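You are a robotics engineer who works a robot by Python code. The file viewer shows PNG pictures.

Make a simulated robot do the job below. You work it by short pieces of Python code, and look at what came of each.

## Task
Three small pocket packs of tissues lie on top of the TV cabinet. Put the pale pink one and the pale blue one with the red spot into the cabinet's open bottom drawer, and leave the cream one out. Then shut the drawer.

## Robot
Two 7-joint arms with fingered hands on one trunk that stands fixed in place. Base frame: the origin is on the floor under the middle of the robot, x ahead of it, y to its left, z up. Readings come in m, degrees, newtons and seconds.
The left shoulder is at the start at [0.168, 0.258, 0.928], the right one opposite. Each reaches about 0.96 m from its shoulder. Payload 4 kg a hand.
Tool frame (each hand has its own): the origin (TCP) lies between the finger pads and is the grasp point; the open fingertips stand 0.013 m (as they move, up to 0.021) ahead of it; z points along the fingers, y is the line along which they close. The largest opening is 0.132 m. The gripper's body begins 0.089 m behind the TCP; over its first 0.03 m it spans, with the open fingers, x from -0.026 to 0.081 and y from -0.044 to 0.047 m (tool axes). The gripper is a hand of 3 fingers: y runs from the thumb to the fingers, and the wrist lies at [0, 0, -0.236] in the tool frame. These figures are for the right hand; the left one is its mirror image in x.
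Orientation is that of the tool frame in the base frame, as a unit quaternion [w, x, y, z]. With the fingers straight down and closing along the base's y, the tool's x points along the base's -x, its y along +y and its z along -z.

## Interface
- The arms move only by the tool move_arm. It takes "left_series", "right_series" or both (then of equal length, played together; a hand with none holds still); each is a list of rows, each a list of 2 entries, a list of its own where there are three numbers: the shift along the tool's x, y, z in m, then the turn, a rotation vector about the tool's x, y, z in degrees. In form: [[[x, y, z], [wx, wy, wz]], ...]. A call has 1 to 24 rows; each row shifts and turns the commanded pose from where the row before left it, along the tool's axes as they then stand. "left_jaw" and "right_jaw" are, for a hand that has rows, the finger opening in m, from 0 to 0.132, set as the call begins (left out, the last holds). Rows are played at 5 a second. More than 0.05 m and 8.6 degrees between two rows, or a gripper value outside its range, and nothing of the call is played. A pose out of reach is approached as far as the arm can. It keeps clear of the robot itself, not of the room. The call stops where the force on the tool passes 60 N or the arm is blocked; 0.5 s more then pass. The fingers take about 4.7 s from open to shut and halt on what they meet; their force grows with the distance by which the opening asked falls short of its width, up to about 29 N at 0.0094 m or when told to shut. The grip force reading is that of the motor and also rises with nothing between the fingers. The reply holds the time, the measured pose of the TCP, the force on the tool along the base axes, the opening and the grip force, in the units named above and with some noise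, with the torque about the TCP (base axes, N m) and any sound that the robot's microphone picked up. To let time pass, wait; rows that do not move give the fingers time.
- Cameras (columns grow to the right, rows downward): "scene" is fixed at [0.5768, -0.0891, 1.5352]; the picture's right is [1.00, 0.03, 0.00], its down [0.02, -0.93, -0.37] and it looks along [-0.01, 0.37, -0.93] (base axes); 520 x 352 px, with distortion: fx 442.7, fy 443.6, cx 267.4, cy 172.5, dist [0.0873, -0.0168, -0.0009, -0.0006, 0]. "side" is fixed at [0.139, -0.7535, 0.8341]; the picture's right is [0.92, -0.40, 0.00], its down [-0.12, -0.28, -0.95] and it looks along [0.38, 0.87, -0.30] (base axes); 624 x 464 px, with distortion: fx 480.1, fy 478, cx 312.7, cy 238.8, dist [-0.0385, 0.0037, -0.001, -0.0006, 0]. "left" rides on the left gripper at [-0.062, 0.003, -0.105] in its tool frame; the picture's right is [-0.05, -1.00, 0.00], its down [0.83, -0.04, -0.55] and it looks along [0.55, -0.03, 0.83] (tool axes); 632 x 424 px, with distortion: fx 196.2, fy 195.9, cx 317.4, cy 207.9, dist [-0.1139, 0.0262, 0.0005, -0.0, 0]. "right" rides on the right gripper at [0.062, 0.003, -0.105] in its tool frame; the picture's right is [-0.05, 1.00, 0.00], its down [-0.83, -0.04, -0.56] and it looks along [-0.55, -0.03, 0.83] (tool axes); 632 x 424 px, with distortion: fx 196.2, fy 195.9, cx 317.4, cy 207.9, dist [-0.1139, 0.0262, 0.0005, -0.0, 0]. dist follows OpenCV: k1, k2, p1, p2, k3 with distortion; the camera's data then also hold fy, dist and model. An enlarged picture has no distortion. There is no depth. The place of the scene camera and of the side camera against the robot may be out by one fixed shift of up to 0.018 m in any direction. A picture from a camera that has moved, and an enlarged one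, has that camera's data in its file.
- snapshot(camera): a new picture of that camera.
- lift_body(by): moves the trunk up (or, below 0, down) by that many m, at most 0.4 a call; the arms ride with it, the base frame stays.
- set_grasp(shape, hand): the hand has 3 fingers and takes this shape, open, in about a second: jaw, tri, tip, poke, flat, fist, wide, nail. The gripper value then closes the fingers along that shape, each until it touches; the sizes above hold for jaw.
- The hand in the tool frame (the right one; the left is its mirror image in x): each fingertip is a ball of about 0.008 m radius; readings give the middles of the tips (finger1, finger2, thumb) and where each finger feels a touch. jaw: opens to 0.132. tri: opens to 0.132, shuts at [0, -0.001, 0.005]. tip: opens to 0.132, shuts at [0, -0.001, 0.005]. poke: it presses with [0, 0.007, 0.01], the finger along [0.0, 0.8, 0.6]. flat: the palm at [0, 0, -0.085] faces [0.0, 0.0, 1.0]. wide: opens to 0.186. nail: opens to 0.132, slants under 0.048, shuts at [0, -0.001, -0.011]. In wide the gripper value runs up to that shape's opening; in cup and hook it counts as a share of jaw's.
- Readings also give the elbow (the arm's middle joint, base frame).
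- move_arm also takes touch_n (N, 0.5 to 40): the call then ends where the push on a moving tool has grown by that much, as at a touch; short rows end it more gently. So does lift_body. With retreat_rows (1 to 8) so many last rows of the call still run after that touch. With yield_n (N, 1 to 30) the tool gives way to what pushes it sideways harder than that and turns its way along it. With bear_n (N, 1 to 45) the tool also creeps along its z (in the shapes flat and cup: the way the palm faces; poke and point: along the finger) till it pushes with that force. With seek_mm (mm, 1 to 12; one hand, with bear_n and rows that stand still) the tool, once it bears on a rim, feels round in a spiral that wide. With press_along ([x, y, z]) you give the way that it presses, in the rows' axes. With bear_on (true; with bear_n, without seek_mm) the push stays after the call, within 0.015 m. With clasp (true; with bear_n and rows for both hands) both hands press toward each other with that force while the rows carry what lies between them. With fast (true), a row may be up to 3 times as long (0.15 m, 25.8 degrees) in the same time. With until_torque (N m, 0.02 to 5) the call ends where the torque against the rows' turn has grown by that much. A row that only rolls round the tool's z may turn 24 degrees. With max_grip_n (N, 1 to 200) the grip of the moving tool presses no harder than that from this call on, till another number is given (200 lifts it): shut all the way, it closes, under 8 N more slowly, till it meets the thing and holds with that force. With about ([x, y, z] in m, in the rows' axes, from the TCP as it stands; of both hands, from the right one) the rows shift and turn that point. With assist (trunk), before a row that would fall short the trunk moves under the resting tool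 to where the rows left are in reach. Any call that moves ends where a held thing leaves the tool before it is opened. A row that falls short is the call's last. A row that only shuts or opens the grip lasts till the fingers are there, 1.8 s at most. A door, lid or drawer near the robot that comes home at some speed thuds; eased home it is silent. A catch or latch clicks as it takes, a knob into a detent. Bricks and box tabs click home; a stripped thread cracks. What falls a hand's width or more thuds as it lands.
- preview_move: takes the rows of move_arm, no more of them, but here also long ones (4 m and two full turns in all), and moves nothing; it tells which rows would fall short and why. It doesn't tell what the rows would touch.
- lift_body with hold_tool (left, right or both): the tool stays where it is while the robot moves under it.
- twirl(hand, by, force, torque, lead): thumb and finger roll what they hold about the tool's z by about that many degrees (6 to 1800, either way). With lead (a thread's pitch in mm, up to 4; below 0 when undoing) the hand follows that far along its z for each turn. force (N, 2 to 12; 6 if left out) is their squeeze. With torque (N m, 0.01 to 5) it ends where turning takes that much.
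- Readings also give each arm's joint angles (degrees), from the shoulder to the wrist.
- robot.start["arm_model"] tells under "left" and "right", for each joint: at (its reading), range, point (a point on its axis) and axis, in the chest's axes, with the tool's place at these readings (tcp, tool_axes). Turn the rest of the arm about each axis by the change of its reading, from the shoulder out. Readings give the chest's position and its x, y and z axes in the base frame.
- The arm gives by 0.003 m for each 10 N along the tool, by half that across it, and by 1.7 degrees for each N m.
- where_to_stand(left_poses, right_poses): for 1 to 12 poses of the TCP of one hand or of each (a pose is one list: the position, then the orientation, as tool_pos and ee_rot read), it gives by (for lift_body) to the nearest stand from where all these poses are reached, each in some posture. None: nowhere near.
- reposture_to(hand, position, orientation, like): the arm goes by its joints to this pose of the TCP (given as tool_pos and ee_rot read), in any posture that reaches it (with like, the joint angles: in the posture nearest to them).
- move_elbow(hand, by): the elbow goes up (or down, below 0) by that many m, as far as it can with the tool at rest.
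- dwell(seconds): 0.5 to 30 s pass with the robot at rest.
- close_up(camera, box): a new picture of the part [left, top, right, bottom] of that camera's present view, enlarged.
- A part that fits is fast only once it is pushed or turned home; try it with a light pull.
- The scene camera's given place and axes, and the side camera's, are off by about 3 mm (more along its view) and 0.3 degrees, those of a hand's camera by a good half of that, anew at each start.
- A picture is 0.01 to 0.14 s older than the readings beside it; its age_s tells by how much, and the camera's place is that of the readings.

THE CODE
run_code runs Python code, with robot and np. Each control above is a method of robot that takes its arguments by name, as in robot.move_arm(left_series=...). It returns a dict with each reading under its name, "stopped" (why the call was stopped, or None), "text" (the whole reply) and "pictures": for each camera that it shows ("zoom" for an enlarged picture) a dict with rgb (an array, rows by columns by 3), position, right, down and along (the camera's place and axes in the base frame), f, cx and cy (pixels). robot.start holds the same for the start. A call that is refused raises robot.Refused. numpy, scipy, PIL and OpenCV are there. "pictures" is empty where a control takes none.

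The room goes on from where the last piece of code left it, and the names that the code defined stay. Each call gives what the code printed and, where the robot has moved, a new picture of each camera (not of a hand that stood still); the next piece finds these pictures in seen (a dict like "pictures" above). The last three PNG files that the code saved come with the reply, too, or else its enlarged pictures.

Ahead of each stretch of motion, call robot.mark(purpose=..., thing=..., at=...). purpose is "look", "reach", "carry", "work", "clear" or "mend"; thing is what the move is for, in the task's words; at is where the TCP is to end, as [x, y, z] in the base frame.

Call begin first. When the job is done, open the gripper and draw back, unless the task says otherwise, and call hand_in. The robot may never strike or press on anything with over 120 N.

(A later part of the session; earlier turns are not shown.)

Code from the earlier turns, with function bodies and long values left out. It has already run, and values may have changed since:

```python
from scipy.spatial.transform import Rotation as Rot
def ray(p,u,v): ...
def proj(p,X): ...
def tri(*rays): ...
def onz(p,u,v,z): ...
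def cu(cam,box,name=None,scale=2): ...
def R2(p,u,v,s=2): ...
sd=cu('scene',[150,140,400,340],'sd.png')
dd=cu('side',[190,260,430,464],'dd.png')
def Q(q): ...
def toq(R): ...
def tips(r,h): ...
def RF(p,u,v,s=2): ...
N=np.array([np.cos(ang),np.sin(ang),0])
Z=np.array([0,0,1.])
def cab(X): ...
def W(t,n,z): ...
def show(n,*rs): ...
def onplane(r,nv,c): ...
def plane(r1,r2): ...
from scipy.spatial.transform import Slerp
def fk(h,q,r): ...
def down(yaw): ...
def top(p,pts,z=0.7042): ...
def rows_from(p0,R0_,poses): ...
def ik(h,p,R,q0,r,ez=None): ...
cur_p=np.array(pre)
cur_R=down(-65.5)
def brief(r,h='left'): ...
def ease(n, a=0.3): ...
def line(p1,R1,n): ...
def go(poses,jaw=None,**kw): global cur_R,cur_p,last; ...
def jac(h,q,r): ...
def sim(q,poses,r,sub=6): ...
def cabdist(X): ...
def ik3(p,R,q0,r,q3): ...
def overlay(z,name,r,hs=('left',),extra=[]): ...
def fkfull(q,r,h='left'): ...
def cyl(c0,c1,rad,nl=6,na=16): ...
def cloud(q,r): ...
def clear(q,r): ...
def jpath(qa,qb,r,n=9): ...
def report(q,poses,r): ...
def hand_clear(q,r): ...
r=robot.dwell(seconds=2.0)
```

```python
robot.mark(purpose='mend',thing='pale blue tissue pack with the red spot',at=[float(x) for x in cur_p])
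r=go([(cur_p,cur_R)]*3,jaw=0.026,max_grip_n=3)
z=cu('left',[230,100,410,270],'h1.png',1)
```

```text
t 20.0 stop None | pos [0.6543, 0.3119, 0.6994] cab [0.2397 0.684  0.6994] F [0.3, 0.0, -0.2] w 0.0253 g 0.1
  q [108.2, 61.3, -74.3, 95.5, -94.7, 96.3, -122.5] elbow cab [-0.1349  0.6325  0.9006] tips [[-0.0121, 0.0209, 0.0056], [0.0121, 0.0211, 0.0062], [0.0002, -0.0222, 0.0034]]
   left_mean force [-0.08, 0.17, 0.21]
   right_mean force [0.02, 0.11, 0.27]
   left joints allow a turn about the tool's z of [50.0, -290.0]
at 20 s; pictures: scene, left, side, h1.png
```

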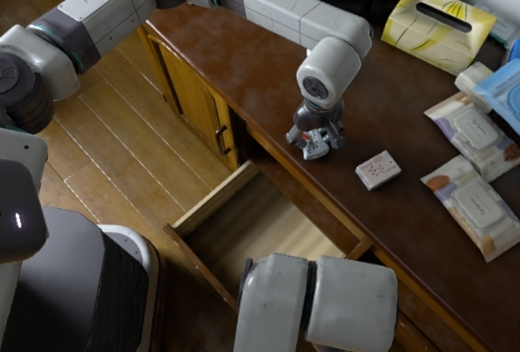

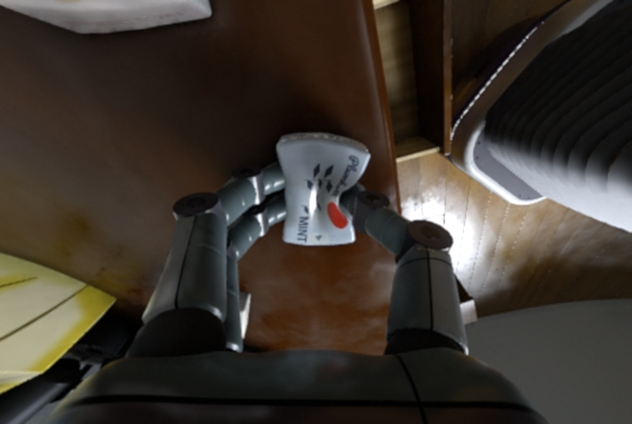

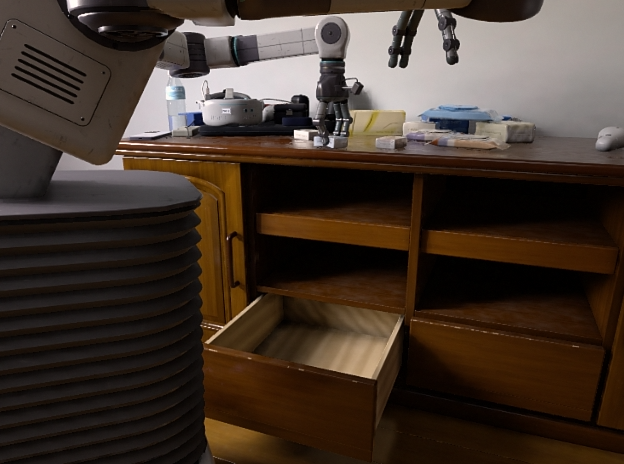

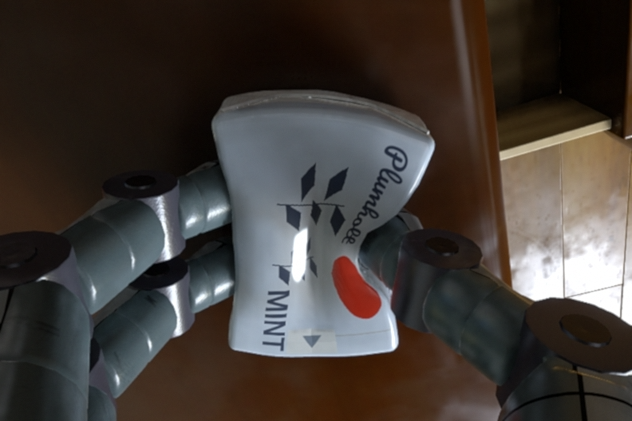

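```python
r=go([(cur_p,cur_R)]*3,jaw=0.018,max_grip_n=3)
z=cu('left',[230,100,410,270],'h1.png',1)
```

```text
t 21.0 stop None | pos [0.6542, 0.3119, 0.6994] cab [0.2397 0.684  0.6994] F [-0.1, -0.2, -0.4] w 0.0214 g 3.3
  q [108.1, 61.3, -74.3, 95.5, -94.7, 96.3, -122.5] elbow cab [-0.1349  0.6325  0.9006] tips [[-0.0117, 0.0172, 0.005], [0.0119, 0.0177, 0.0047], [0.0001, -0.0192, 0.0031]]
   left_mean force [0.01, 0.04, 0.15]
   right_mean force [0.05, 0.13, -0.04]
   left joints allow a turn about the tool's z of [50.0, -290.0]
at 21 s; pictures: scene, left, side, h1.png
```

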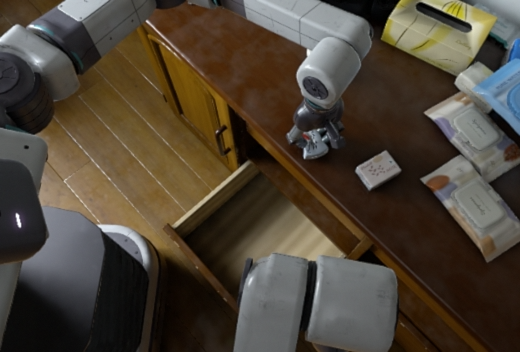

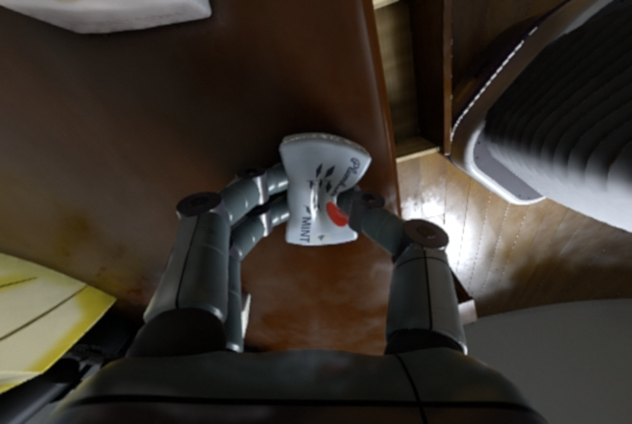

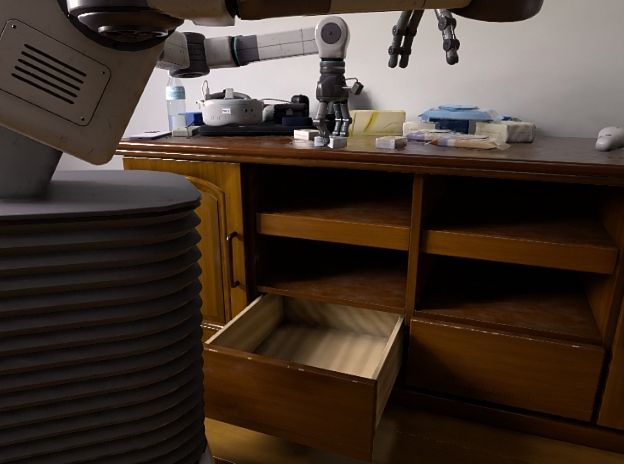

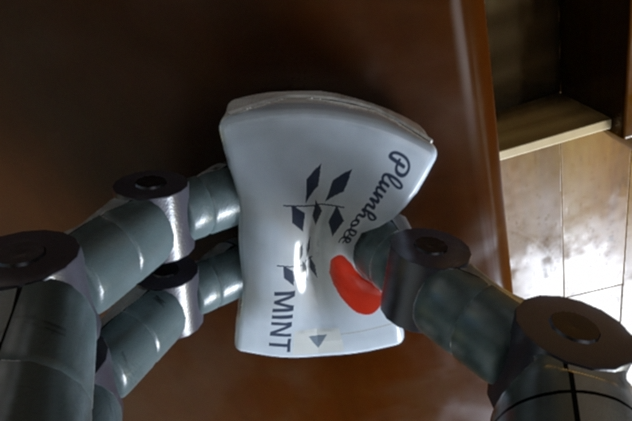

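```python
DB=W(.17,.47,.135)
robot.mark(purpose='carry',thing='pale blue tissue pack with the red spot',at=[float(x) for x in DB])
r=go(line(cur_p+[0,0,.045],cur_R,5))
z=cu('side',[290,85,390,160],'h2.png',1)
```

```text
t 22.5 stop None | pos [0.6518, 0.3113, 0.745] cab [0.2384 0.6819 0.745 ] F [-0.6, 0.1, -0.3] w 0.0213 g 3.3
  q [113.0, 61.0, -73.9, 94.9, -92.1, 100.6, -122.3] elbow cab [-0.1313  0.6386  0.9156] tips [[-0.0117, 0.0172, 0.005], [0.0119, 0.0177, 0.0047], [0.0001, -0.0192, 0.0031]]
   left joints allow a turn about the tool's z of [50.0, -290.0]
at 23 s; pictures: scene, left, side, h2.png
```

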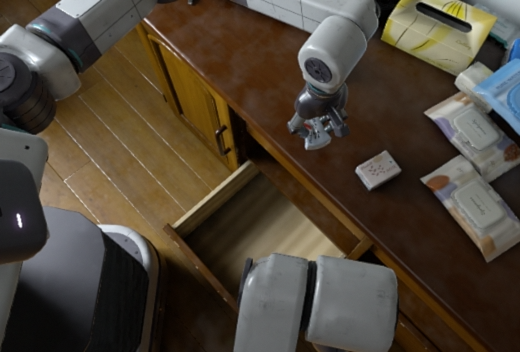

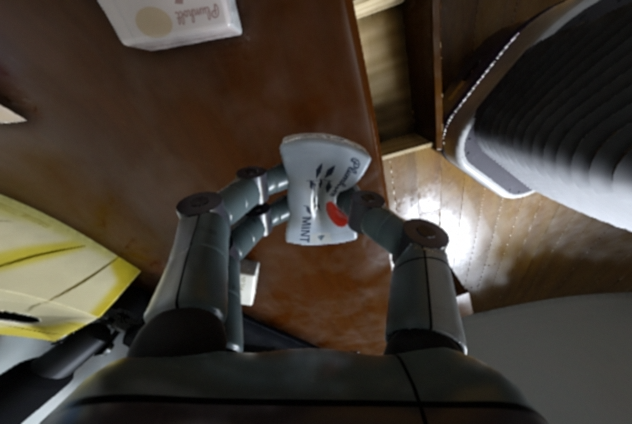

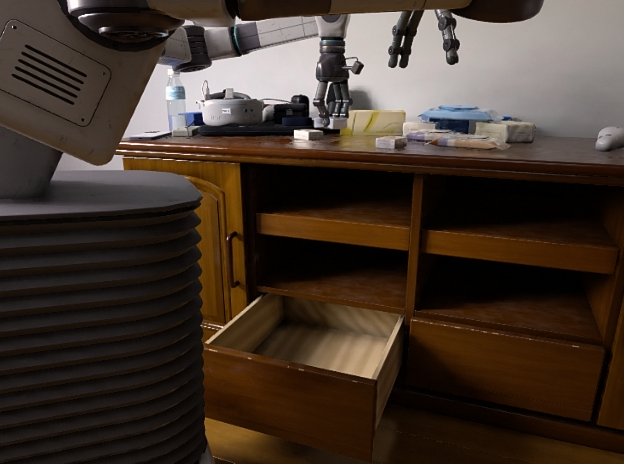

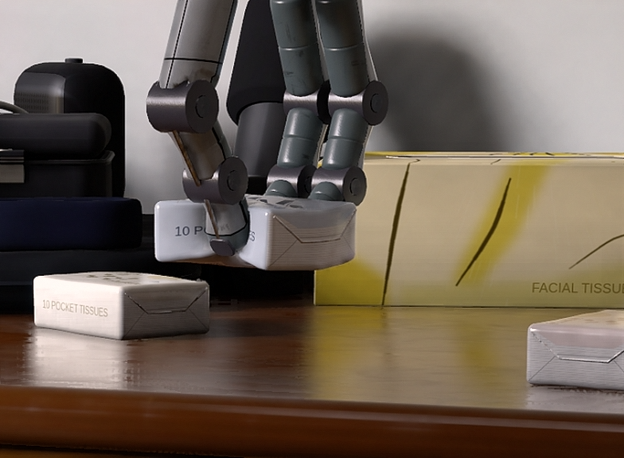

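```python
r=go(line(W(.13,.515,.745),down(-58),11))
qa=np.array(r['left_joint angles'])
for B_,q3 in [((.10,.47,.57),-20),((.10,.46,.55),-20),((.10,.47,.58),-25)]:
    qb=ik3(W(*B_),down(-50),np.array([20,60,-20,135,-120,100,-90.]),last,q3);print(B_,qb.round(1))
    qs=[qa+(qb-qa)*s for s in np.linspace(0,1,13)]
    print([round(clear(q,last),3) for q in qs],min(hand_clear(q,last) for q in qs))
    report(qb,[(W(t,n,z),down(-45.2)) for t,n,z in ((.115,.45,.5),(.135,.445,.4),(.15,.45,.3),(.17,.47,.2),(.17,.47,.135))],last)
```

```text
t 26.7 stop None | pos [0.4583, 0.271, 0.7443] cab [0.1306 0.5162 0.7443] F [-0.2, 0.0, 0.1] w 0.0213 g 3.4
  q [108.1, 78.9, -68.4, 132.5, -84.1, 99.3, -94.2] elbow cab [-0.2291  0.5988  0.9219] tips [[-0.0117, 0.0172, 0.005], [0.0119, 0.0177, 0.0047], [0.0001, -0.0192, 0.0031]]
   left joints allow a turn about the tool's z of [70.0, -260.0]
(0.1, 0.47, 0.57) [  29.6   70.6  -20.   138.3 -117.    92.3  -88.7]
[0.16, 0.146, 0.133, 0.121, 0.11, 0.101, 0.094, 0.09, 0.087, 0.077, 0.071, 0.069, 0.072] 0.060514193301266034
[0.115 0.45  0.5  ] [  28.   61.  -29.  133. -130.   91.  -85.] el [0.1937 0.5482 0.7522] clear 0.041
[0.135 0.445 0.4  ] [  28.   52.  -37.  120. -142.   83.  -89.] el [0.1884 0.5132 0.7039] clear 0.049
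[0.15 0.45 0.3 ] [  29.   43.  -41.  103. -148.   74.  -95.] el [0.1906 0.4748 0.6667] clear 0.059
[0.17 0.47 0.2 ] [  33.   33.  -44.   80. -150.   62. -103.] el [0.2124 0.4227 0.6335] clear 0.037
[0.17  0.47  0.135] [  35.   26.  -44.   63. -151.   53. -108.] el [0.2267 0.3841 0.6173] clear 0.038
(0.1, 0.46, 0.55) [  26.2   67.3  -20.   138.1 -121.8   92.6  -89.1]
[0.16, 0.145, 0.13, 0.117, 0.106, 0.097, 0.092, 0.085, 0.072, 0.063, 0.06, 0.063, 0.06] 0.061747569276773766
[0.115 0.45  0.5  ] [  26.   60.  -26.  133. -131.   92.  -86.] el [0.1876 0.5444 0.7454] clear 0.044
[0.135 0.445 0.4  ] [  26.   51.  -35.  120. -143.   84.  -90.] el [0.182  0.5094 0.6992] clear 0.055
[0.15 0.45 0.3 ] [  27.   42.  -39.  103. -149.   74.  -96.] el [0.1844 0.471  0.6632] clear 0.059
[0.17 0.47 0.2 ] [  32.   32.  -42.   80. -151.   63. -104.] el [0.2074 0.4194 0.6309] clear 0.037
[0.17  0.47  0.135] [  35.   25.  -42.   63. -152.   53. -109.] el [0.2226 0.3814 0.6155] clear 0.038
(0.1, 0.47, 0.58) [  35.6   73.9  -25.   138.8 -114.    90.5  -86.9]
[0.16, 0.147, 0.134, 0.122, 0.112, 0.103, 0.096, 0.091, 0.089, 0.09, 0.087, 0.082, 0.08] 0.0602923595930929
[0.115 0.45  0.5  ] [  33.   64.  -34.  133. -129.   89.  -83.] el [0.2054 0.5546 0.7654] clear 0.042
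[0.135 0.445 0.4  ] [  31.   54.  -41.  120. -140.   82.  -87.] el [0.2014 0.5201 0.7136] clear 0.043
[0.15 0.45 0.3 ] [  32.   45.  -46.  103. -146.   72.  -92.] el [0.2032 0.4817 0.674 ] clear 0.059
[0.17 0.47 0.2 ] [  35.   34.  -48.   80. -148.   61. -101.] el [0.223  0.429  0.6389] clear 0.037
[0.17  0.47  0.135] [  37.   27.  -48.   63. -149.   52. -106.] el [0.2354 0.3893 0.6212] clear 0.038
at 27 s; pictures: scene, left, side
```

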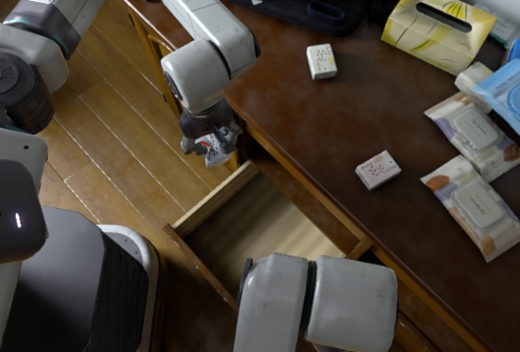

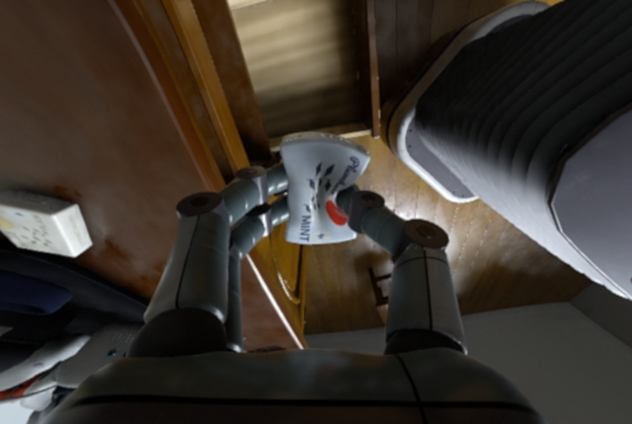

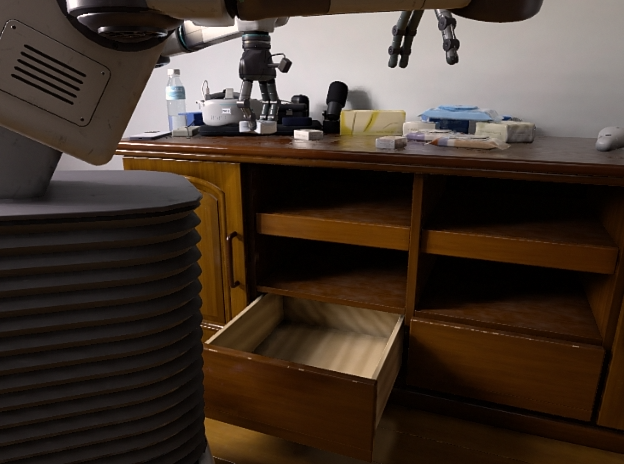

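```python
def repo(p,R,like):
    global cur_p,cur_R,last
    r=robot.reposture_to(hand='left',position=[float(x) for x in p],orientation=[float(x) for x in toq(R)],like=[float(x) for x in like]);last=r
    if r['stopped']: cur_p,cur_R=np.array(r['left_tool_pos']),Q(r['left_ee_rot'])
    else: cur_p,cur_R=np.array(p,float),R
    brief(r);return r
Bp=W(.095,.46,.56)
qb=ik3(Bp,down(-50),np.array([20,60,-20,135,-120,100,-90.]),last,-15);print(qb)
qs=[qa+(qb-qa)*s for s in np.linspace(0,1,13)];mc=min(clear(q,last) for q in qs);print(mc)
assert mc>0.05
r=repo(Bp,down(-50),qb)
from scipy.interpolate import CubicSpline,PchipInterpolator
def spline(wps,n,a=0.2):
    ps=np.array([cur_p]+[w[0] for w in wps]);Rs=Rot.concatenate([cur_R]+[w[1] for w in wps])
    d=np.r_[0,np.cumsum(np.linalg.norm(np.diff(ps,axis=0),axis=1))];d/=d[-1]
    f=PchipInterpolator(d,ps);sl=Slerp(d,Rs)
    return [(f(min(s,1)),sl(min(s,1))) for s in ease(n,a)]
poses=spline([(W(.12,.44,.45),down(-47)),(W(.15,.45,.3),down(-45.2)),(W(.165,.47,.17),down(-45.2))],16)
print(robot.preview_move(left_series=rows_from(cur_p,cur_R,poses))['text'])
report(last['left_joint angles'],poses,last)
```

```text
[  22.6701   67.1109  -15.      139.4737 -120.9306   94.0116  -89.8644]
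0.061857285716224474
t 30.6 stop None | pos [0.3937, 0.257, 0.5588] cab [0.0951 0.4604 0.5588] F [0.4, -0.2, -0.5] w 0.0212 g 2.8
  q [24.1, 68.5, -16.7, 140.1, -120.2, 93.1, -88.4] elbow cab [-0.2723  0.534   0.7943] tips [[-0.0117, 0.0172, 0.005], [0.0119, 0.0177, 0.0047], [0.0001, -0.0192, 0.0031]]
every row is in reach
left fingertips at the last pose, as now bent (base frame): [[0.471, 0.218, 0.165], [0.454, 0.235, 0.165], [0.436, 0.201, 0.166]]
[0.0968 0.4582 0.5532] [  25.   67.  -18.  139. -122.   93.  -89.] el [0.1868 0.5668 0.7855] clear 0.061
[0.101  0.4543 0.5375] [  25.   65.  -21.  138. -125.   93.  -89.] el [0.1857 0.5604 0.7724] clear 0.055
[0.1074 0.4488 0.5126] [  25.   62.  -24.  135. -129.   92.  -89.] el [0.1836 0.5505 0.7544] clear 0.047
[0.114  0.4437 0.4837] [  24.   58.  -27.  132. -134.   91.  -89.] el [0.1808 0.5394 0.7368] clear 0.049
[0.1193 0.4403 0.4546] [  24.   56.  -30.  129. -138.   89.  -90.] el [0.1776 0.5293 0.7225] clear 0.053
[0.1241 0.4391 0.4254] [  24.   53.  -32.  125. -141.   86.  -91.] el [0.1752 0.5194 0.7101] clear 0.057
[0.1303 0.4398 0.396 ] [  24.   50.  -34.  120. -144.   84.  -92.] el [0.1746 0.5083 0.6974] clear 0.061
[0.1371 0.442  0.3665] [  25.   48.  -36.  115. -146.   81.  -93.] el [0.1753 0.4963 0.6851] clear 0.068
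[0.1436 0.4452 0.3369] [  25.   45.  -37.  110. -148.   79.  -95.] el [0.1771 0.4839 0.6736] clear 0.064
[0.1489 0.449  0.3074] [  26.   42.  -38.  105. -149.   76.  -96.] el [0.1796 0.4714 0.6632] clear 0.059
[0.1529 0.453  0.2778] [  27.   40.  -39.   99. -150.   72.  -98.] el [0.1829 0.459  0.6538] clear 0.055
[0.1568 0.4571 0.2483] [  28.   37.  -40.   92. -151.   69. -100.] el [0.1874 0.4455 0.6448] clear 0.05
[0.1603 0.4616 0.2187] [  29.   34.  -40.   86. -152.   65. -102.] el [0.1935 0.431  0.6361] clear 0.045
[0.163  0.4658 0.1932] [  31.   31.  -41.   79. -152.   62. -104.] el [0.2    0.4174 0.6292] clear 0.041
[0.1644 0.4687 0.177 ] [  31.   30.  -41.   75. -152.   60. -106.] el [0.2049 0.4082 0.625 ] clear 0.038
[0.165 0.47  0.17 ] [  32.   29.  -41.   73. -152.   59. -107.] el [0.2072 0.4041 0.6233] clear 0.037
at 31 s; pictures: scene, left, side
```

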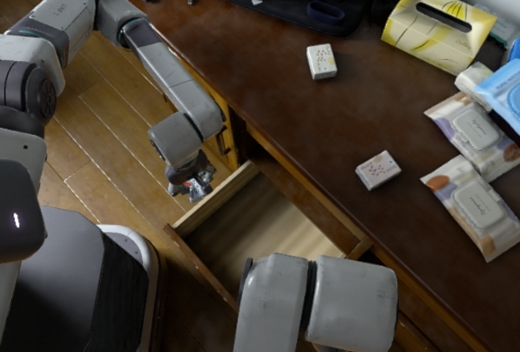

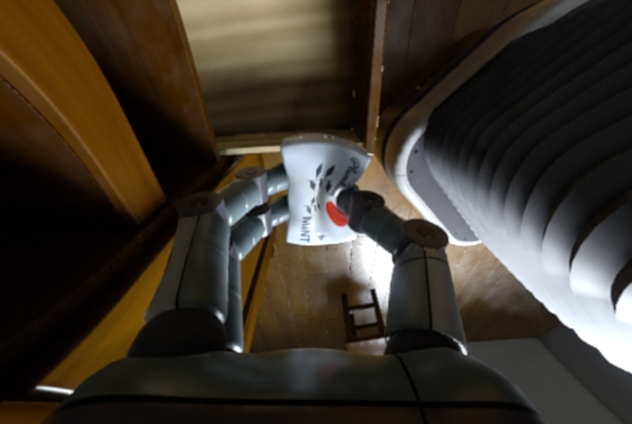

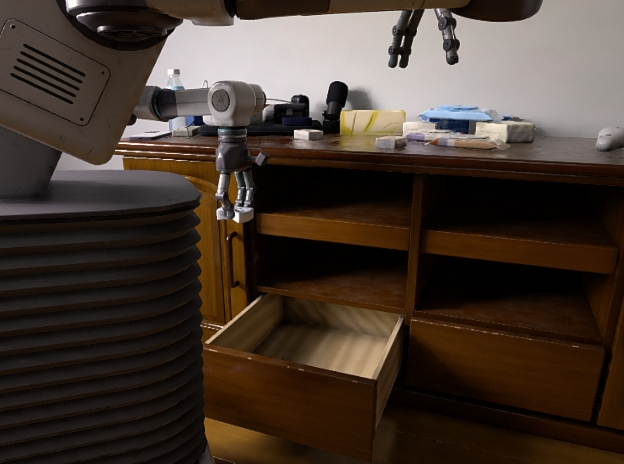

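```python
poses=spline([(W(.12,.442,.45),down(-47)),(W(.15,.46,.3),down(-45.2)),(W(.165,.475,.165),down(-45.2))],16)
r=go(poses);print(clear(np.array(r['left_joint angles']),r))
m1=cu('side',[190,260,430,464],'m1.png')
m2=cu('scene',[150,140,400,340],'m2.png')
```

```text
t 34.7 stop None | pos [0.4532, 0.2166, 0.1645] cab [0.1656 0.4742 0.1645] F [0.2, 0.1, -0.3] w 0.0212 g 3.0
  q [32.5, 29.4, -41.7, 73.1, -151.7, 58.3, -106.4] elbow cab [-0.1429  0.4352  0.6272] tips [[-0.0117, 0.0172, 0.005], [0.0119, 0.0177, 0.0047], [0.0001, -0.0192, 0.0031]]
   left joints allow a turn about the tool's z of [80.0, -290.0]
0.03436493796399209
at 36 s; pictures: scene, left, side, m1.png, m2.png
```

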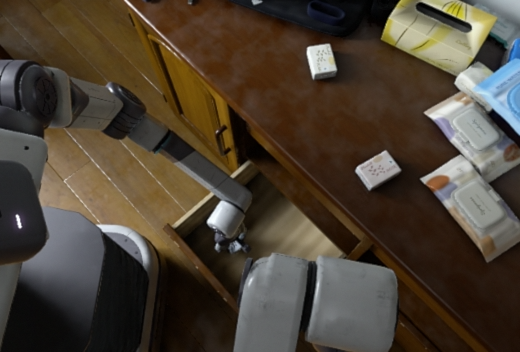

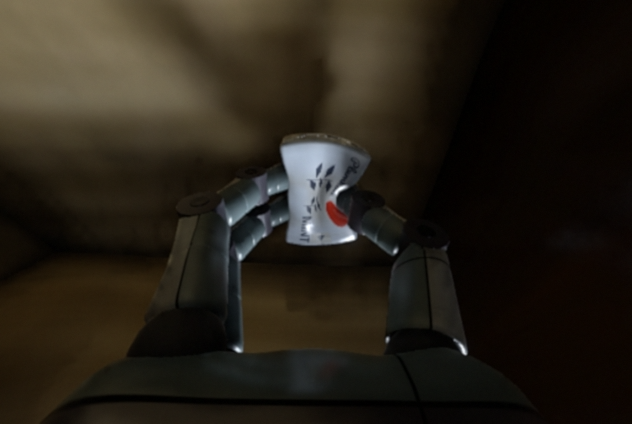

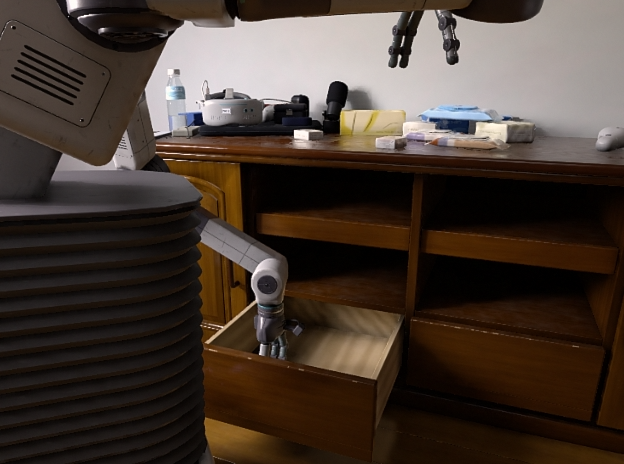

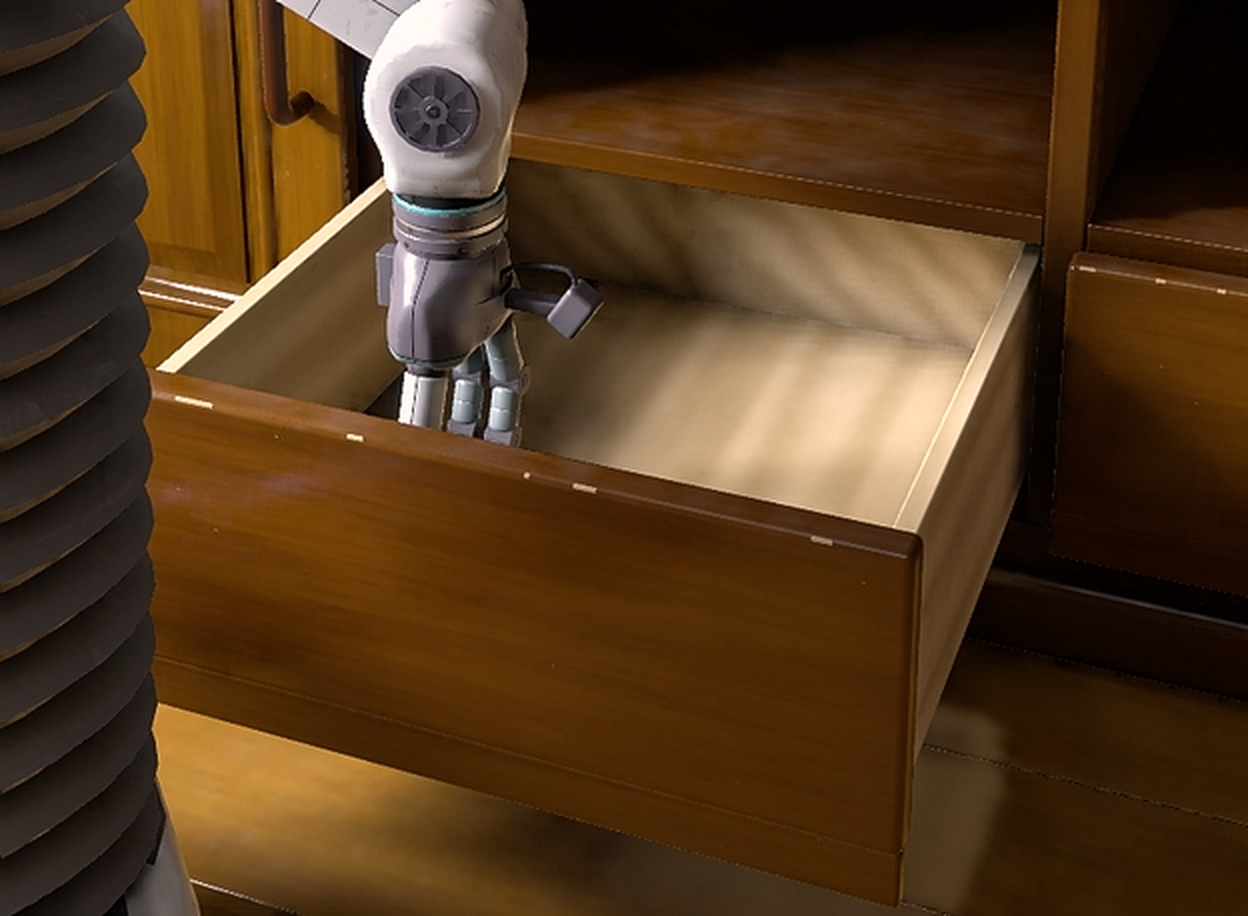

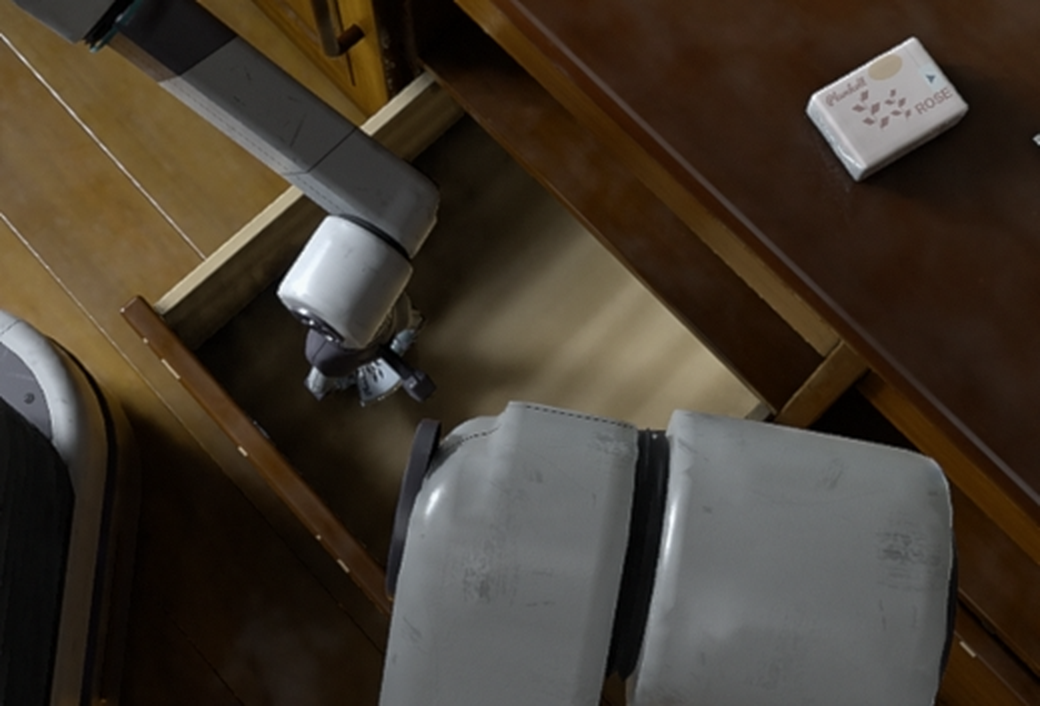

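```python
pl=plane(RF(dd,505,264),RF(dd,365,410))
for uv in [(255,263),(380,266)]: print(cab(onplane(ray(seen['left'],*uv),*pl)))
pl=plane(RF(sd,465,115),RF(sd,195,350))
for uv in [(255,263),(380,266)]: print(cab(onplane(ray(seen['left'],*uv),*pl)))
poses=[(cur_p-Z*0.004*(i+1),cur_R) for i in range(9)]
r=go(poses,touch_n=1.5)
print(r['text'])
```

```text
[0.041 0.542 0.115]
[0.0407 0.3909 0.1135]
[0.0434 0.5412 0.1169]
[0.0428 0.3919 0.1152]
t 38.7 stop stopped in row 9 (left hand): the force on the tool changed by as much as was asked; the commanded pose now lies on the row's line, as far along as the tool got | pos [0.4533, 0.2166, 0.1348] cab [0.1657 0.4743 0.1348] F [-0.1, 0.6, 1.6] w 0.0212 g 2.7
  q [34.2, 26.1, -42.5, 64.7, -151.7, 53.6, -108.7] elbow cab [-0.1202  0.4296  0.6142] tips [[-0.0117, 0.0172, 0.005], [0.0119, 0.0177, 0.0047], [0.0003, -0.0181, 0.0042]]
   left joints allow a turn about the tool's z of [80.0, -290.0]
   stopped in row 9 (left hand) the force on the tool changed by as much as was asked; the commanded pose now lies on the row's line, as far along as the tool got
time_s: 38.7
left_tool_pos: [0.4533, 0.2166, 0.1348]
left_ee_rot: [-0.001, 0.385, 0.923, -0.001]
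left_wrist_force: [-0.1, 0.6, 1.6]
left_ft_torque: [0.0, -0.04, -0.01]
left_gripper_width: 0.0212
left_grasp_force: 2.7
left_shape: jaw
left_fingertips: [[-0.0117, 0.0172, 0.005], [0.0119, 0.0177, 0.0047], [0.0003, -0.0181, 0.0042]]
left_joint angles: [34.2, 26.1, -42.5, 64.7, -151.7, 53.6, -108.7]
left_elbow: [0.2202, 0.388, 0.6142]
right_tool_pos: [0.6468, -0.0487, 0.8675]
right_ee_rot: [-0.002, 0.001, 1.0, -0.001]
right_wrist_force: [-1.1, -0.4, -0.6]
right_ft_torque: [0.03, -0.01, 0.01]
right_gripper_width: 0.1317
right_grasp_force: 0.1
right_shape: jaw
right_fingertips: [[0.0123, 0.0742, 0.0045], [-0.0112, 0.0741, 0.0047], [-0.0004, -0.0757, 0.0035]]
right_joint angles: [119.8, 22.8, -64.1, 102.1, 96.4, -115.5, -9.2]
right_elbow: [0.4918, -0.3631, 0.947]
left joints allow a turn about the tool's z of: [80.0, -290.0]
trunk travel left (down, up): [-0.014, 0.448]
chest position: [0.1393, 0.0009, 0.9445]
chest axes: [[0.8709, -0.0002, -0.4915], [0.0, 1.0, -0.0005], [0.4915, 0.0004, 0.8709]]
stopped in row 9 (left hand): the force on the tool changed by as much as was asked; the commanded pose now lies on the row's line, as far along as the tool got
at 39 s; pictures: scene, left, side
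```

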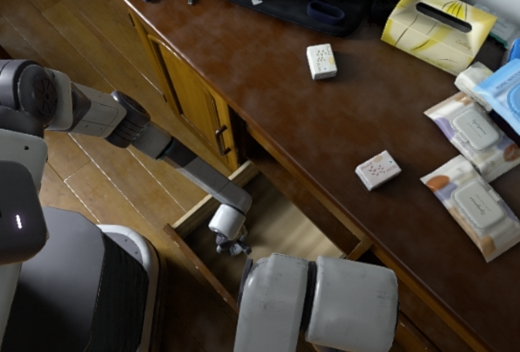

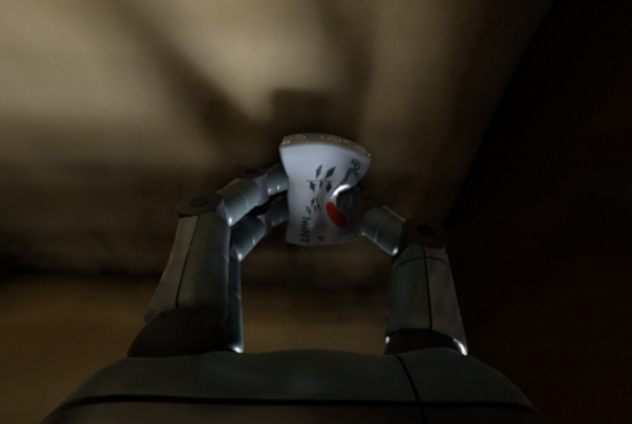

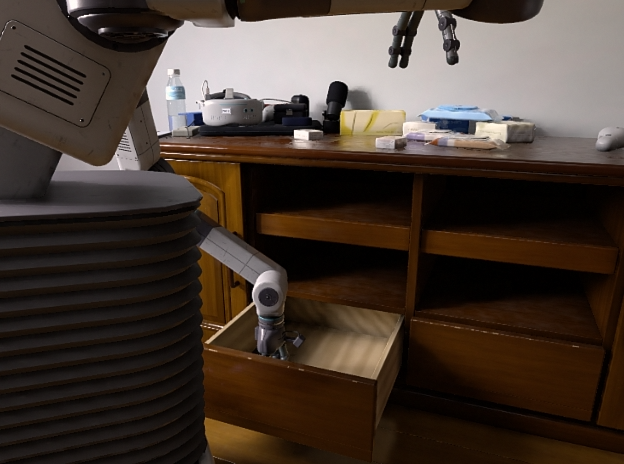

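```python
robot.mark(purpose='clear',thing='pale blue tissue pack with the red spot',at=[float(x) for x in Bp])
r=go([(cur_p,cur_R)],jaw=0.076)
z=cu('left',[200,90,440,280],'h1.png',1)
```

```text
t 40.3 stop None | pos [0.4533, 0.2181, 0.1342] cab [0.1647 0.4753 0.1342] F [0.1, 0.9, 0.6] w 0.0758 g 0.0
  q [34.2, 26.2, -42.5, 64.8, -151.6, 53.6, -108.8] elbow cab [-0.1197  0.4255  0.6156] tips [[-0.0127, 0.0456, 0.0057], [0.012, 0.0453, 0.0046], [0.0007, -0.046, 0.0039]]
   left_mean force [-0.02, -0.13, 0.37]
   right_mean force [0.11, -0.17, 0.09]
   left joints allow a turn about the tool's z of [80.0, -290.0]
at 40 s; pictures: scene, left, side, h1.png
```

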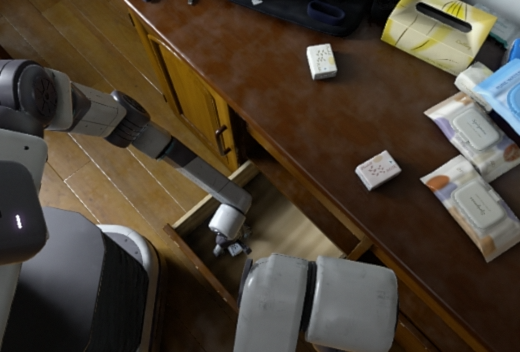

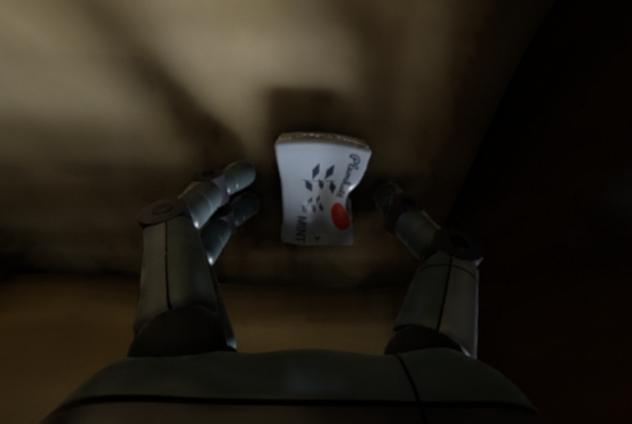

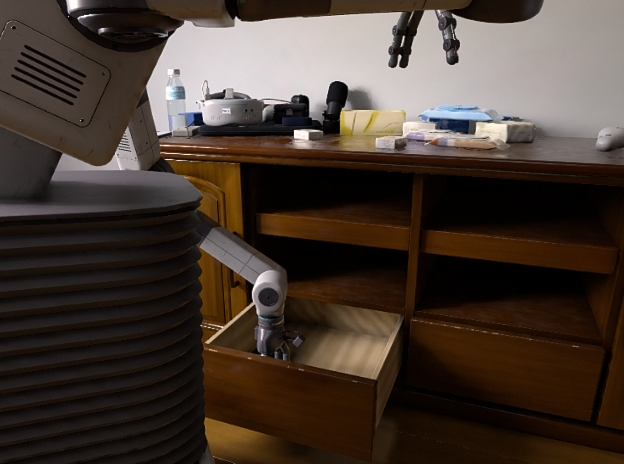

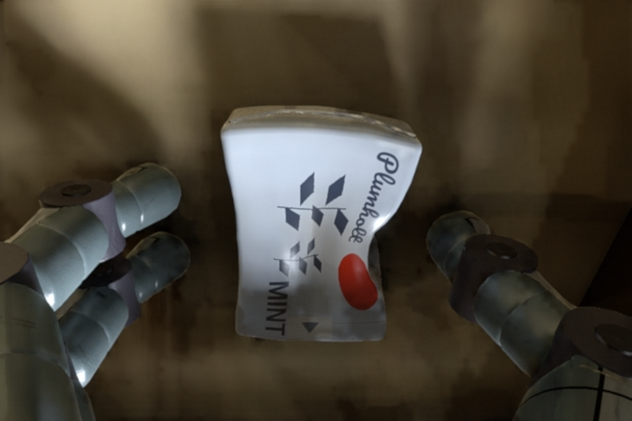

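```python
def hand_clear(q,r):
    a,b,c=fk('left',q,r)
    X=a+[.005,0,-.003]+b.apply([[sx*.04,sy*.035,.02] for sx in(-1,1) for sy in (-1,1)]+[[sx*.025,sy*.06,.013] for sx in(-1,1) for sy in (-1,1)]+[[0,.07,-.03],[0,-.07,-.03],[-.085,0,-.09]])
    n=X@N;return float(np.min(np.hypot(np.maximum(0,0.618-n),np.maximum(0,X[:,2]-0.682))))
gp=np.array([0.7862,0.2490,0.6995])
for top_ in [(.095,.46,.56),(.11,.47,.66),(.115,.475,.72),(.13,.48,.76)]:
    poses=spline([(W(.162,.473,.2),down(-45.2)),(W(.15,.46,.3),down(-42)),(W(.12,.442,.45),down(-25)),(W(*top_),down(5))],20)
    qs=sim(last['left_joint angles'],poses,last);print(top_,qs[-1].round(0),[round(clear(q,last),3) for q in qs[6:]])
    for zz in (.78,):
        qp,e,el=ik('left',np.array([gp[0],gp[1],zz]),down(32.3),np.array([110,45,-60,70,-90,110,-30.]),last,.92)
        js=[qs[-1]+(qp-qs[-1])*s for s in np.linspace(0,1,17)]
        print('   ',qp.round(0),min(clear(q,last) for q in js),min(hand_clear(q,last) for q in js))
        if top_[2]>.7:jpath(qs[-1],qp,last)
```

```text
(0.095, 0.46, 0.56) [  16.   57.   -6.  140. -126.  102.  -41.] [0.043, 0.048, 0.052, 0.057, 0.062, 0.065, 0.063, 0.062, 0.063, 0.062, 0.061, 0.062, 0.063, 0.064]
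    [ 115.   33.  -67.   59. -104.  106.  -35.] 0.0 0.0
(0.11, 0.47, 0.66) [  35.   51.   -4.  142. -114.  121.  -37.] [0.049, 0.054, 0.061, 0.066, 0.063, 0.062, 0.059, 0.055, 0.052, 0.049, 0.044, 0.04, 0.037, 0.035]
    [ 115.   33.  -67.   59. -104.  106.  -35.] 0.005284762082367833 0.0
(0.115, 0.475, 0.72) [  49.   47.   -6.  140. -107.  131.  -31.] [0.052, 0.059, 0.065, 0.063, 0.062, 0.057, 0.053, 0.05, 0.045, 0.039, 0.032, 0.03, 0.028, 0.026]
    [ 115.   33.  -67.   59. -104.  106.  -35.] 0.00491726568031223 0.014816811306722077
   [0.115 0.475 0.72 ] z [-0.  0. -1.] el [0.277  0.5031 0.7165] clear 0.026
   [0.1603 0.4977 0.7219] z [ 0.0141 -0.0708 -0.9974] el [0.3104 0.4933 0.7253] clear 0.014
   [0.2046 0.5202 0.7238] z [ 0.0183 -0.1229 -0.9922] el [0.3428 0.4831 0.7396] clear 0.01
   [0.2468 0.5438 0.7257] z [ 0.0154 -0.1551 -0.9878] el [0.3732 0.4728 0.7591] clear 0.005
   [0.2856 0.57   0.7283] z [ 0.0088 -0.1664 -0.986 ] el [0.4008 0.4623 0.7837] clear 0.026
   [0.3197 0.6006 0.7328] z [ 0.0017 -0.1565 -0.9877] el [0.4247 0.4518 0.8127] clear 0.056
   [0.3476 0.6375 0.741 ] z [-0.003  -0.1254 -0.9921] el [0.4443 0.4413 0.8456] clear 0.089
   [0.3674 0.6817 0.7557] z [-0.0037 -0.0732 -0.9973] el [0.4589 0.4309 0.8816] clear 0.127
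   [0.3773 0.7333 0.78  ] z [ 0.  0. -1.] el [0.4681 0.4207 0.92  ] clear 0.167
(0.13, 0.48, 0.76) [  60.   41.   -9.  136. -103.  139.  -27.] [0.054, 0.062, 0.065, 0.062, 0.059, 0.054, 0.05, 0.045, 0.038, 0.029, 0.025, 0.017, 0.013, 0.012]
    [ 115.   33.  -67.   59. -104.  106.  -35.] 0.0052896507725773935 0.04908211328038192
   [0.13 0.48 0.76] z [-0.  0. -1.] el [0.3291 0.4764 0.7203] clear 0.012
   [0.1747 0.4975 0.7634] z [ 0.0026 -0.0665 -0.9978] el [0.3559 0.4691 0.7358] clear 0.011
   [0.218  0.5159 0.7648] z [-0.001  -0.1152 -0.9933] el [0.3806 0.4619 0.7547] clear 0.005
   [0.2588 0.5368 0.7645] z [-0.0073 -0.1454 -0.9894] el [0.403  0.4546 0.7767] clear 0.02
   [0.296  0.5619 0.7629] z [-0.0129 -0.1564 -0.9876] el [0.4226 0.4475 0.8014] clear 0.043
   [0.3281 0.5929 0.7614] z [-0.0155 -0.1478 -0.9889] el [0.4392 0.4405 0.8284] clear 0.071
   [0.3535 0.6314 0.7619] z [-0.0138 -0.1192 -0.9928] el [0.4524 0.4336 0.8575] clear 0.101
   [0.3706 0.6783 0.7671] z [-0.0082 -0.07   -0.9975] el [0.4621 0.427  0.8882] clear 0.133
   [0.3773 0.7333 0.78  ] z [ 0.  0. -1.] el [0.4681 0.4207 0.92  ] clear 0.167
at 40 s; pictures: none, as the robot has not moved
```

```python
poses=spline([(W(.163,.474,.19),down(-45.2)),(W(.15,.46,.3),down(-45.2)),(W(.12,.442,.45),down(-45.2)),(Bp,down(-43))],15)
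r=go(poses)
assert not r['stopped']
robot.mark(purpose='reach',thing='pale pink tissue pack',at=[float(x) for x in gp])
q1=np.array(r['left_joint angles'])
Ap=W(.14,.52,.765)
q2=ik3(Ap,down(15),np.array([108,78,-68,132,-84,99,-30.]),last,-66)
js=[q1+(q2-q1)*s for s in np.linspace(0,1,17)]
c1,c2=min(clear(q,last) for q in js),min(hand_clear(q,last) for q in js);print(q2,c1,c2)
assert c1>.045 and c2>.04
r=repo(Ap,down(15),q2)
poses=spline([(W(.27,.64,.785),down(26)),(gp+[-.012,0,.07],down(32.3)),(gp+[0,0,.035],down(32.3))],15)
print(robot.preview_move(left_series=rows_from(cur_p,cur_R,poses))['text'])
report(last['left_joint angles'],poses,last)
```

```text
t 43.7 stop None | pos [0.3921, 0.2566, 0.5598] cab [0.0942 0.459  0.5598] F [-0.3, 1.0, 0.1] w 0.0758 g 0.1
  q [24.4, 70.1, -17.1, 140.5, -119.4, 91.9, -80.9] elbow cab [-0.2758  0.5403  0.8018] tips [[-0.0127, 0.0456, 0.0057], [0.012, 0.0453, 0.0046], [0.0007, -0.046, 0.0039]]
   left joints allow a turn about the tool's z of [90.0, -270.0]
[108.5107  75.7643 -66.     129.3786 -83.1945 102.218  -21.1892] 0.06614369972331649 0.04643375431281342
t 47.8 stop None | pos [0.4675, 0.2672, 0.7645] cab [0.1398 0.52   0.7645] F [0.6, 0.0, 0.0] w 0.0758 g 0.1
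  q [105.2, 75.5, -61.9, 130.2, -83.2, 103.4, -20.7] elbow cab [-0.2121  0.6084  0.9145] tips [[-0.0127, 0.0456, 0.0057], [0.012, 0.0453, 0.0046], [0.0007, -0.046, 0.0039]]
every row is in reach
left fingertips at the last pose, as now bent (base frame): [[0.772, 0.294, 0.729], [0.752, 0.281, 0.729], [0.811, 0.209, 0.73]]
[0.1449 0.5247 0.7666] [105.  75. -62. 128. -84. 103. -21.] el [0.2861 0.5775 0.9142] clear 0.166
[0.1565 0.5358 0.7702] [106.  73. -62. 125. -85. 104. -21.] el [0.2979 0.5729 0.9124] clear 0.163
[0.1747 0.5529 0.7749] [106.  69. -63. 121. -86. 105. -21.] el [0.3155 0.565  0.9102] clear 0.16
[0.1949 0.5717 0.7789] [107.  66. -63. 115. -87. 106. -21.] el [0.3338 0.5555 0.9085] clear 0.158
[0.2152 0.5904 0.7819] [108.  62. -64. 110. -89. 107. -22.] el [0.3513 0.5452 0.9076] clear 0.157
[0.2356 0.609  0.7838] [109.  59. -64. 105. -91. 108. -23.] el [0.3679 0.534  0.9074] clear 0.156
[0.2561 0.6275 0.7848] [110.  56. -65.  99. -92. 108. -23.] el [0.3837 0.522  0.9078] clear 0.157
[0.2769 0.6461 0.7849] [111.  52. -66.  93. -94. 108. -24.] el [0.3992 0.5088 0.9088] clear 0.157
[0.3006 0.6665 0.7839] [112.  48. -67.  86. -96. 108. -26.] el [0.4162 0.4923 0.9106] clear 0.159
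[0.3255 0.6873 0.7814] [113.  44. -68.  79. -98. 107. -29.] el [0.4332 0.4732 0.9131] clear 0.161
[0.3479 0.7062 0.7775] [ 114.   40.  -68.   71. -100.  106.  -31.] el [0.448  0.454  0.9159] clear 0.164
[0.3646 0.7207 0.7721] [ 115.   37.  -69.   65. -101.  105.  -32.] el [0.4586 0.4382 0.9176] clear 0.166
[0.3729 0.7288 0.7606] [ 114.   36.  -69.   62. -102.  104.  -33.] el [0.4633 0.4304 0.915 ] clear 0.16
[0.3763 0.7323 0.7425] [ 113.   35.  -70.   61. -103.  102.  -34.] el [0.4642 0.4282 0.9082] clear 0.142
[0.3773 0.7333 0.7345] [ 113.   35.  -70.   61. -103.  101.  -34.] el [0.4643 0.4276 0.905 ] clear 0.134
at 48 s; pictures: scene, left, side
```

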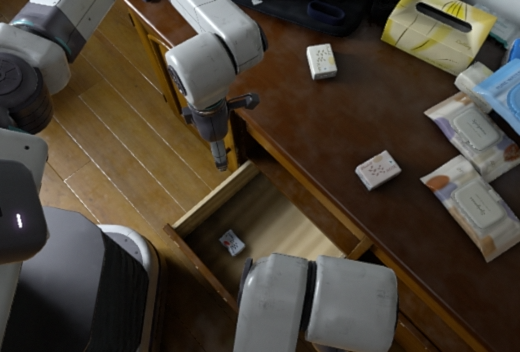

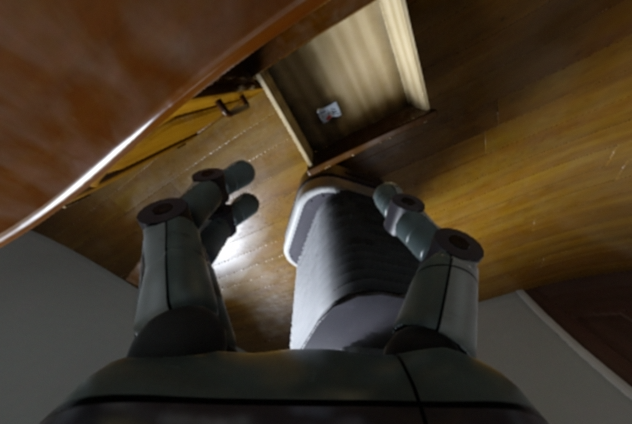

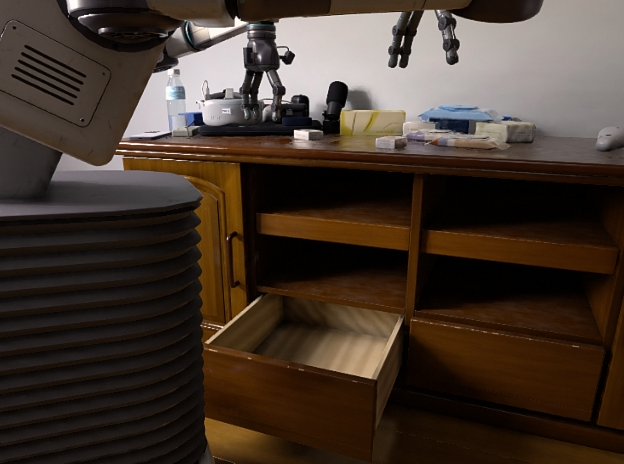

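```python
poses=spline([(W(.27,.64,.775),down(26)),(gp+[-.012,0,.062],down(32.3)),(gp+[0,0,.03],down(32.3)),(gp,down(32.3))],19,a=.3)
r=go(poses)
z=cu('left',[200,90,440,280],'h1.png',1)
z=cu('scene',[195,215,275,270],'h2.png',1)
```

```text
t 52.1 stop None | pos [0.785, 0.2487, 0.6996] cab [0.3767 0.7323 0.6996] F [0.1, -0.4, 0.0] w 0.0758 g 0.0
  q [109.4, 35.9, -69.8, 63.1, -103.8, 98.8, -33.1] elbow cab [0.0161 0.631  0.8906] tips [[-0.0127, 0.0456, 0.0057], [0.012, 0.0453, 0.0046], [0.0007, -0.046, 0.0039]]
   left joints allow a turn about the tool's z of [130.0, -210.0]
at 52 s; pictures: scene, left, side, h1.png, h2.png
```

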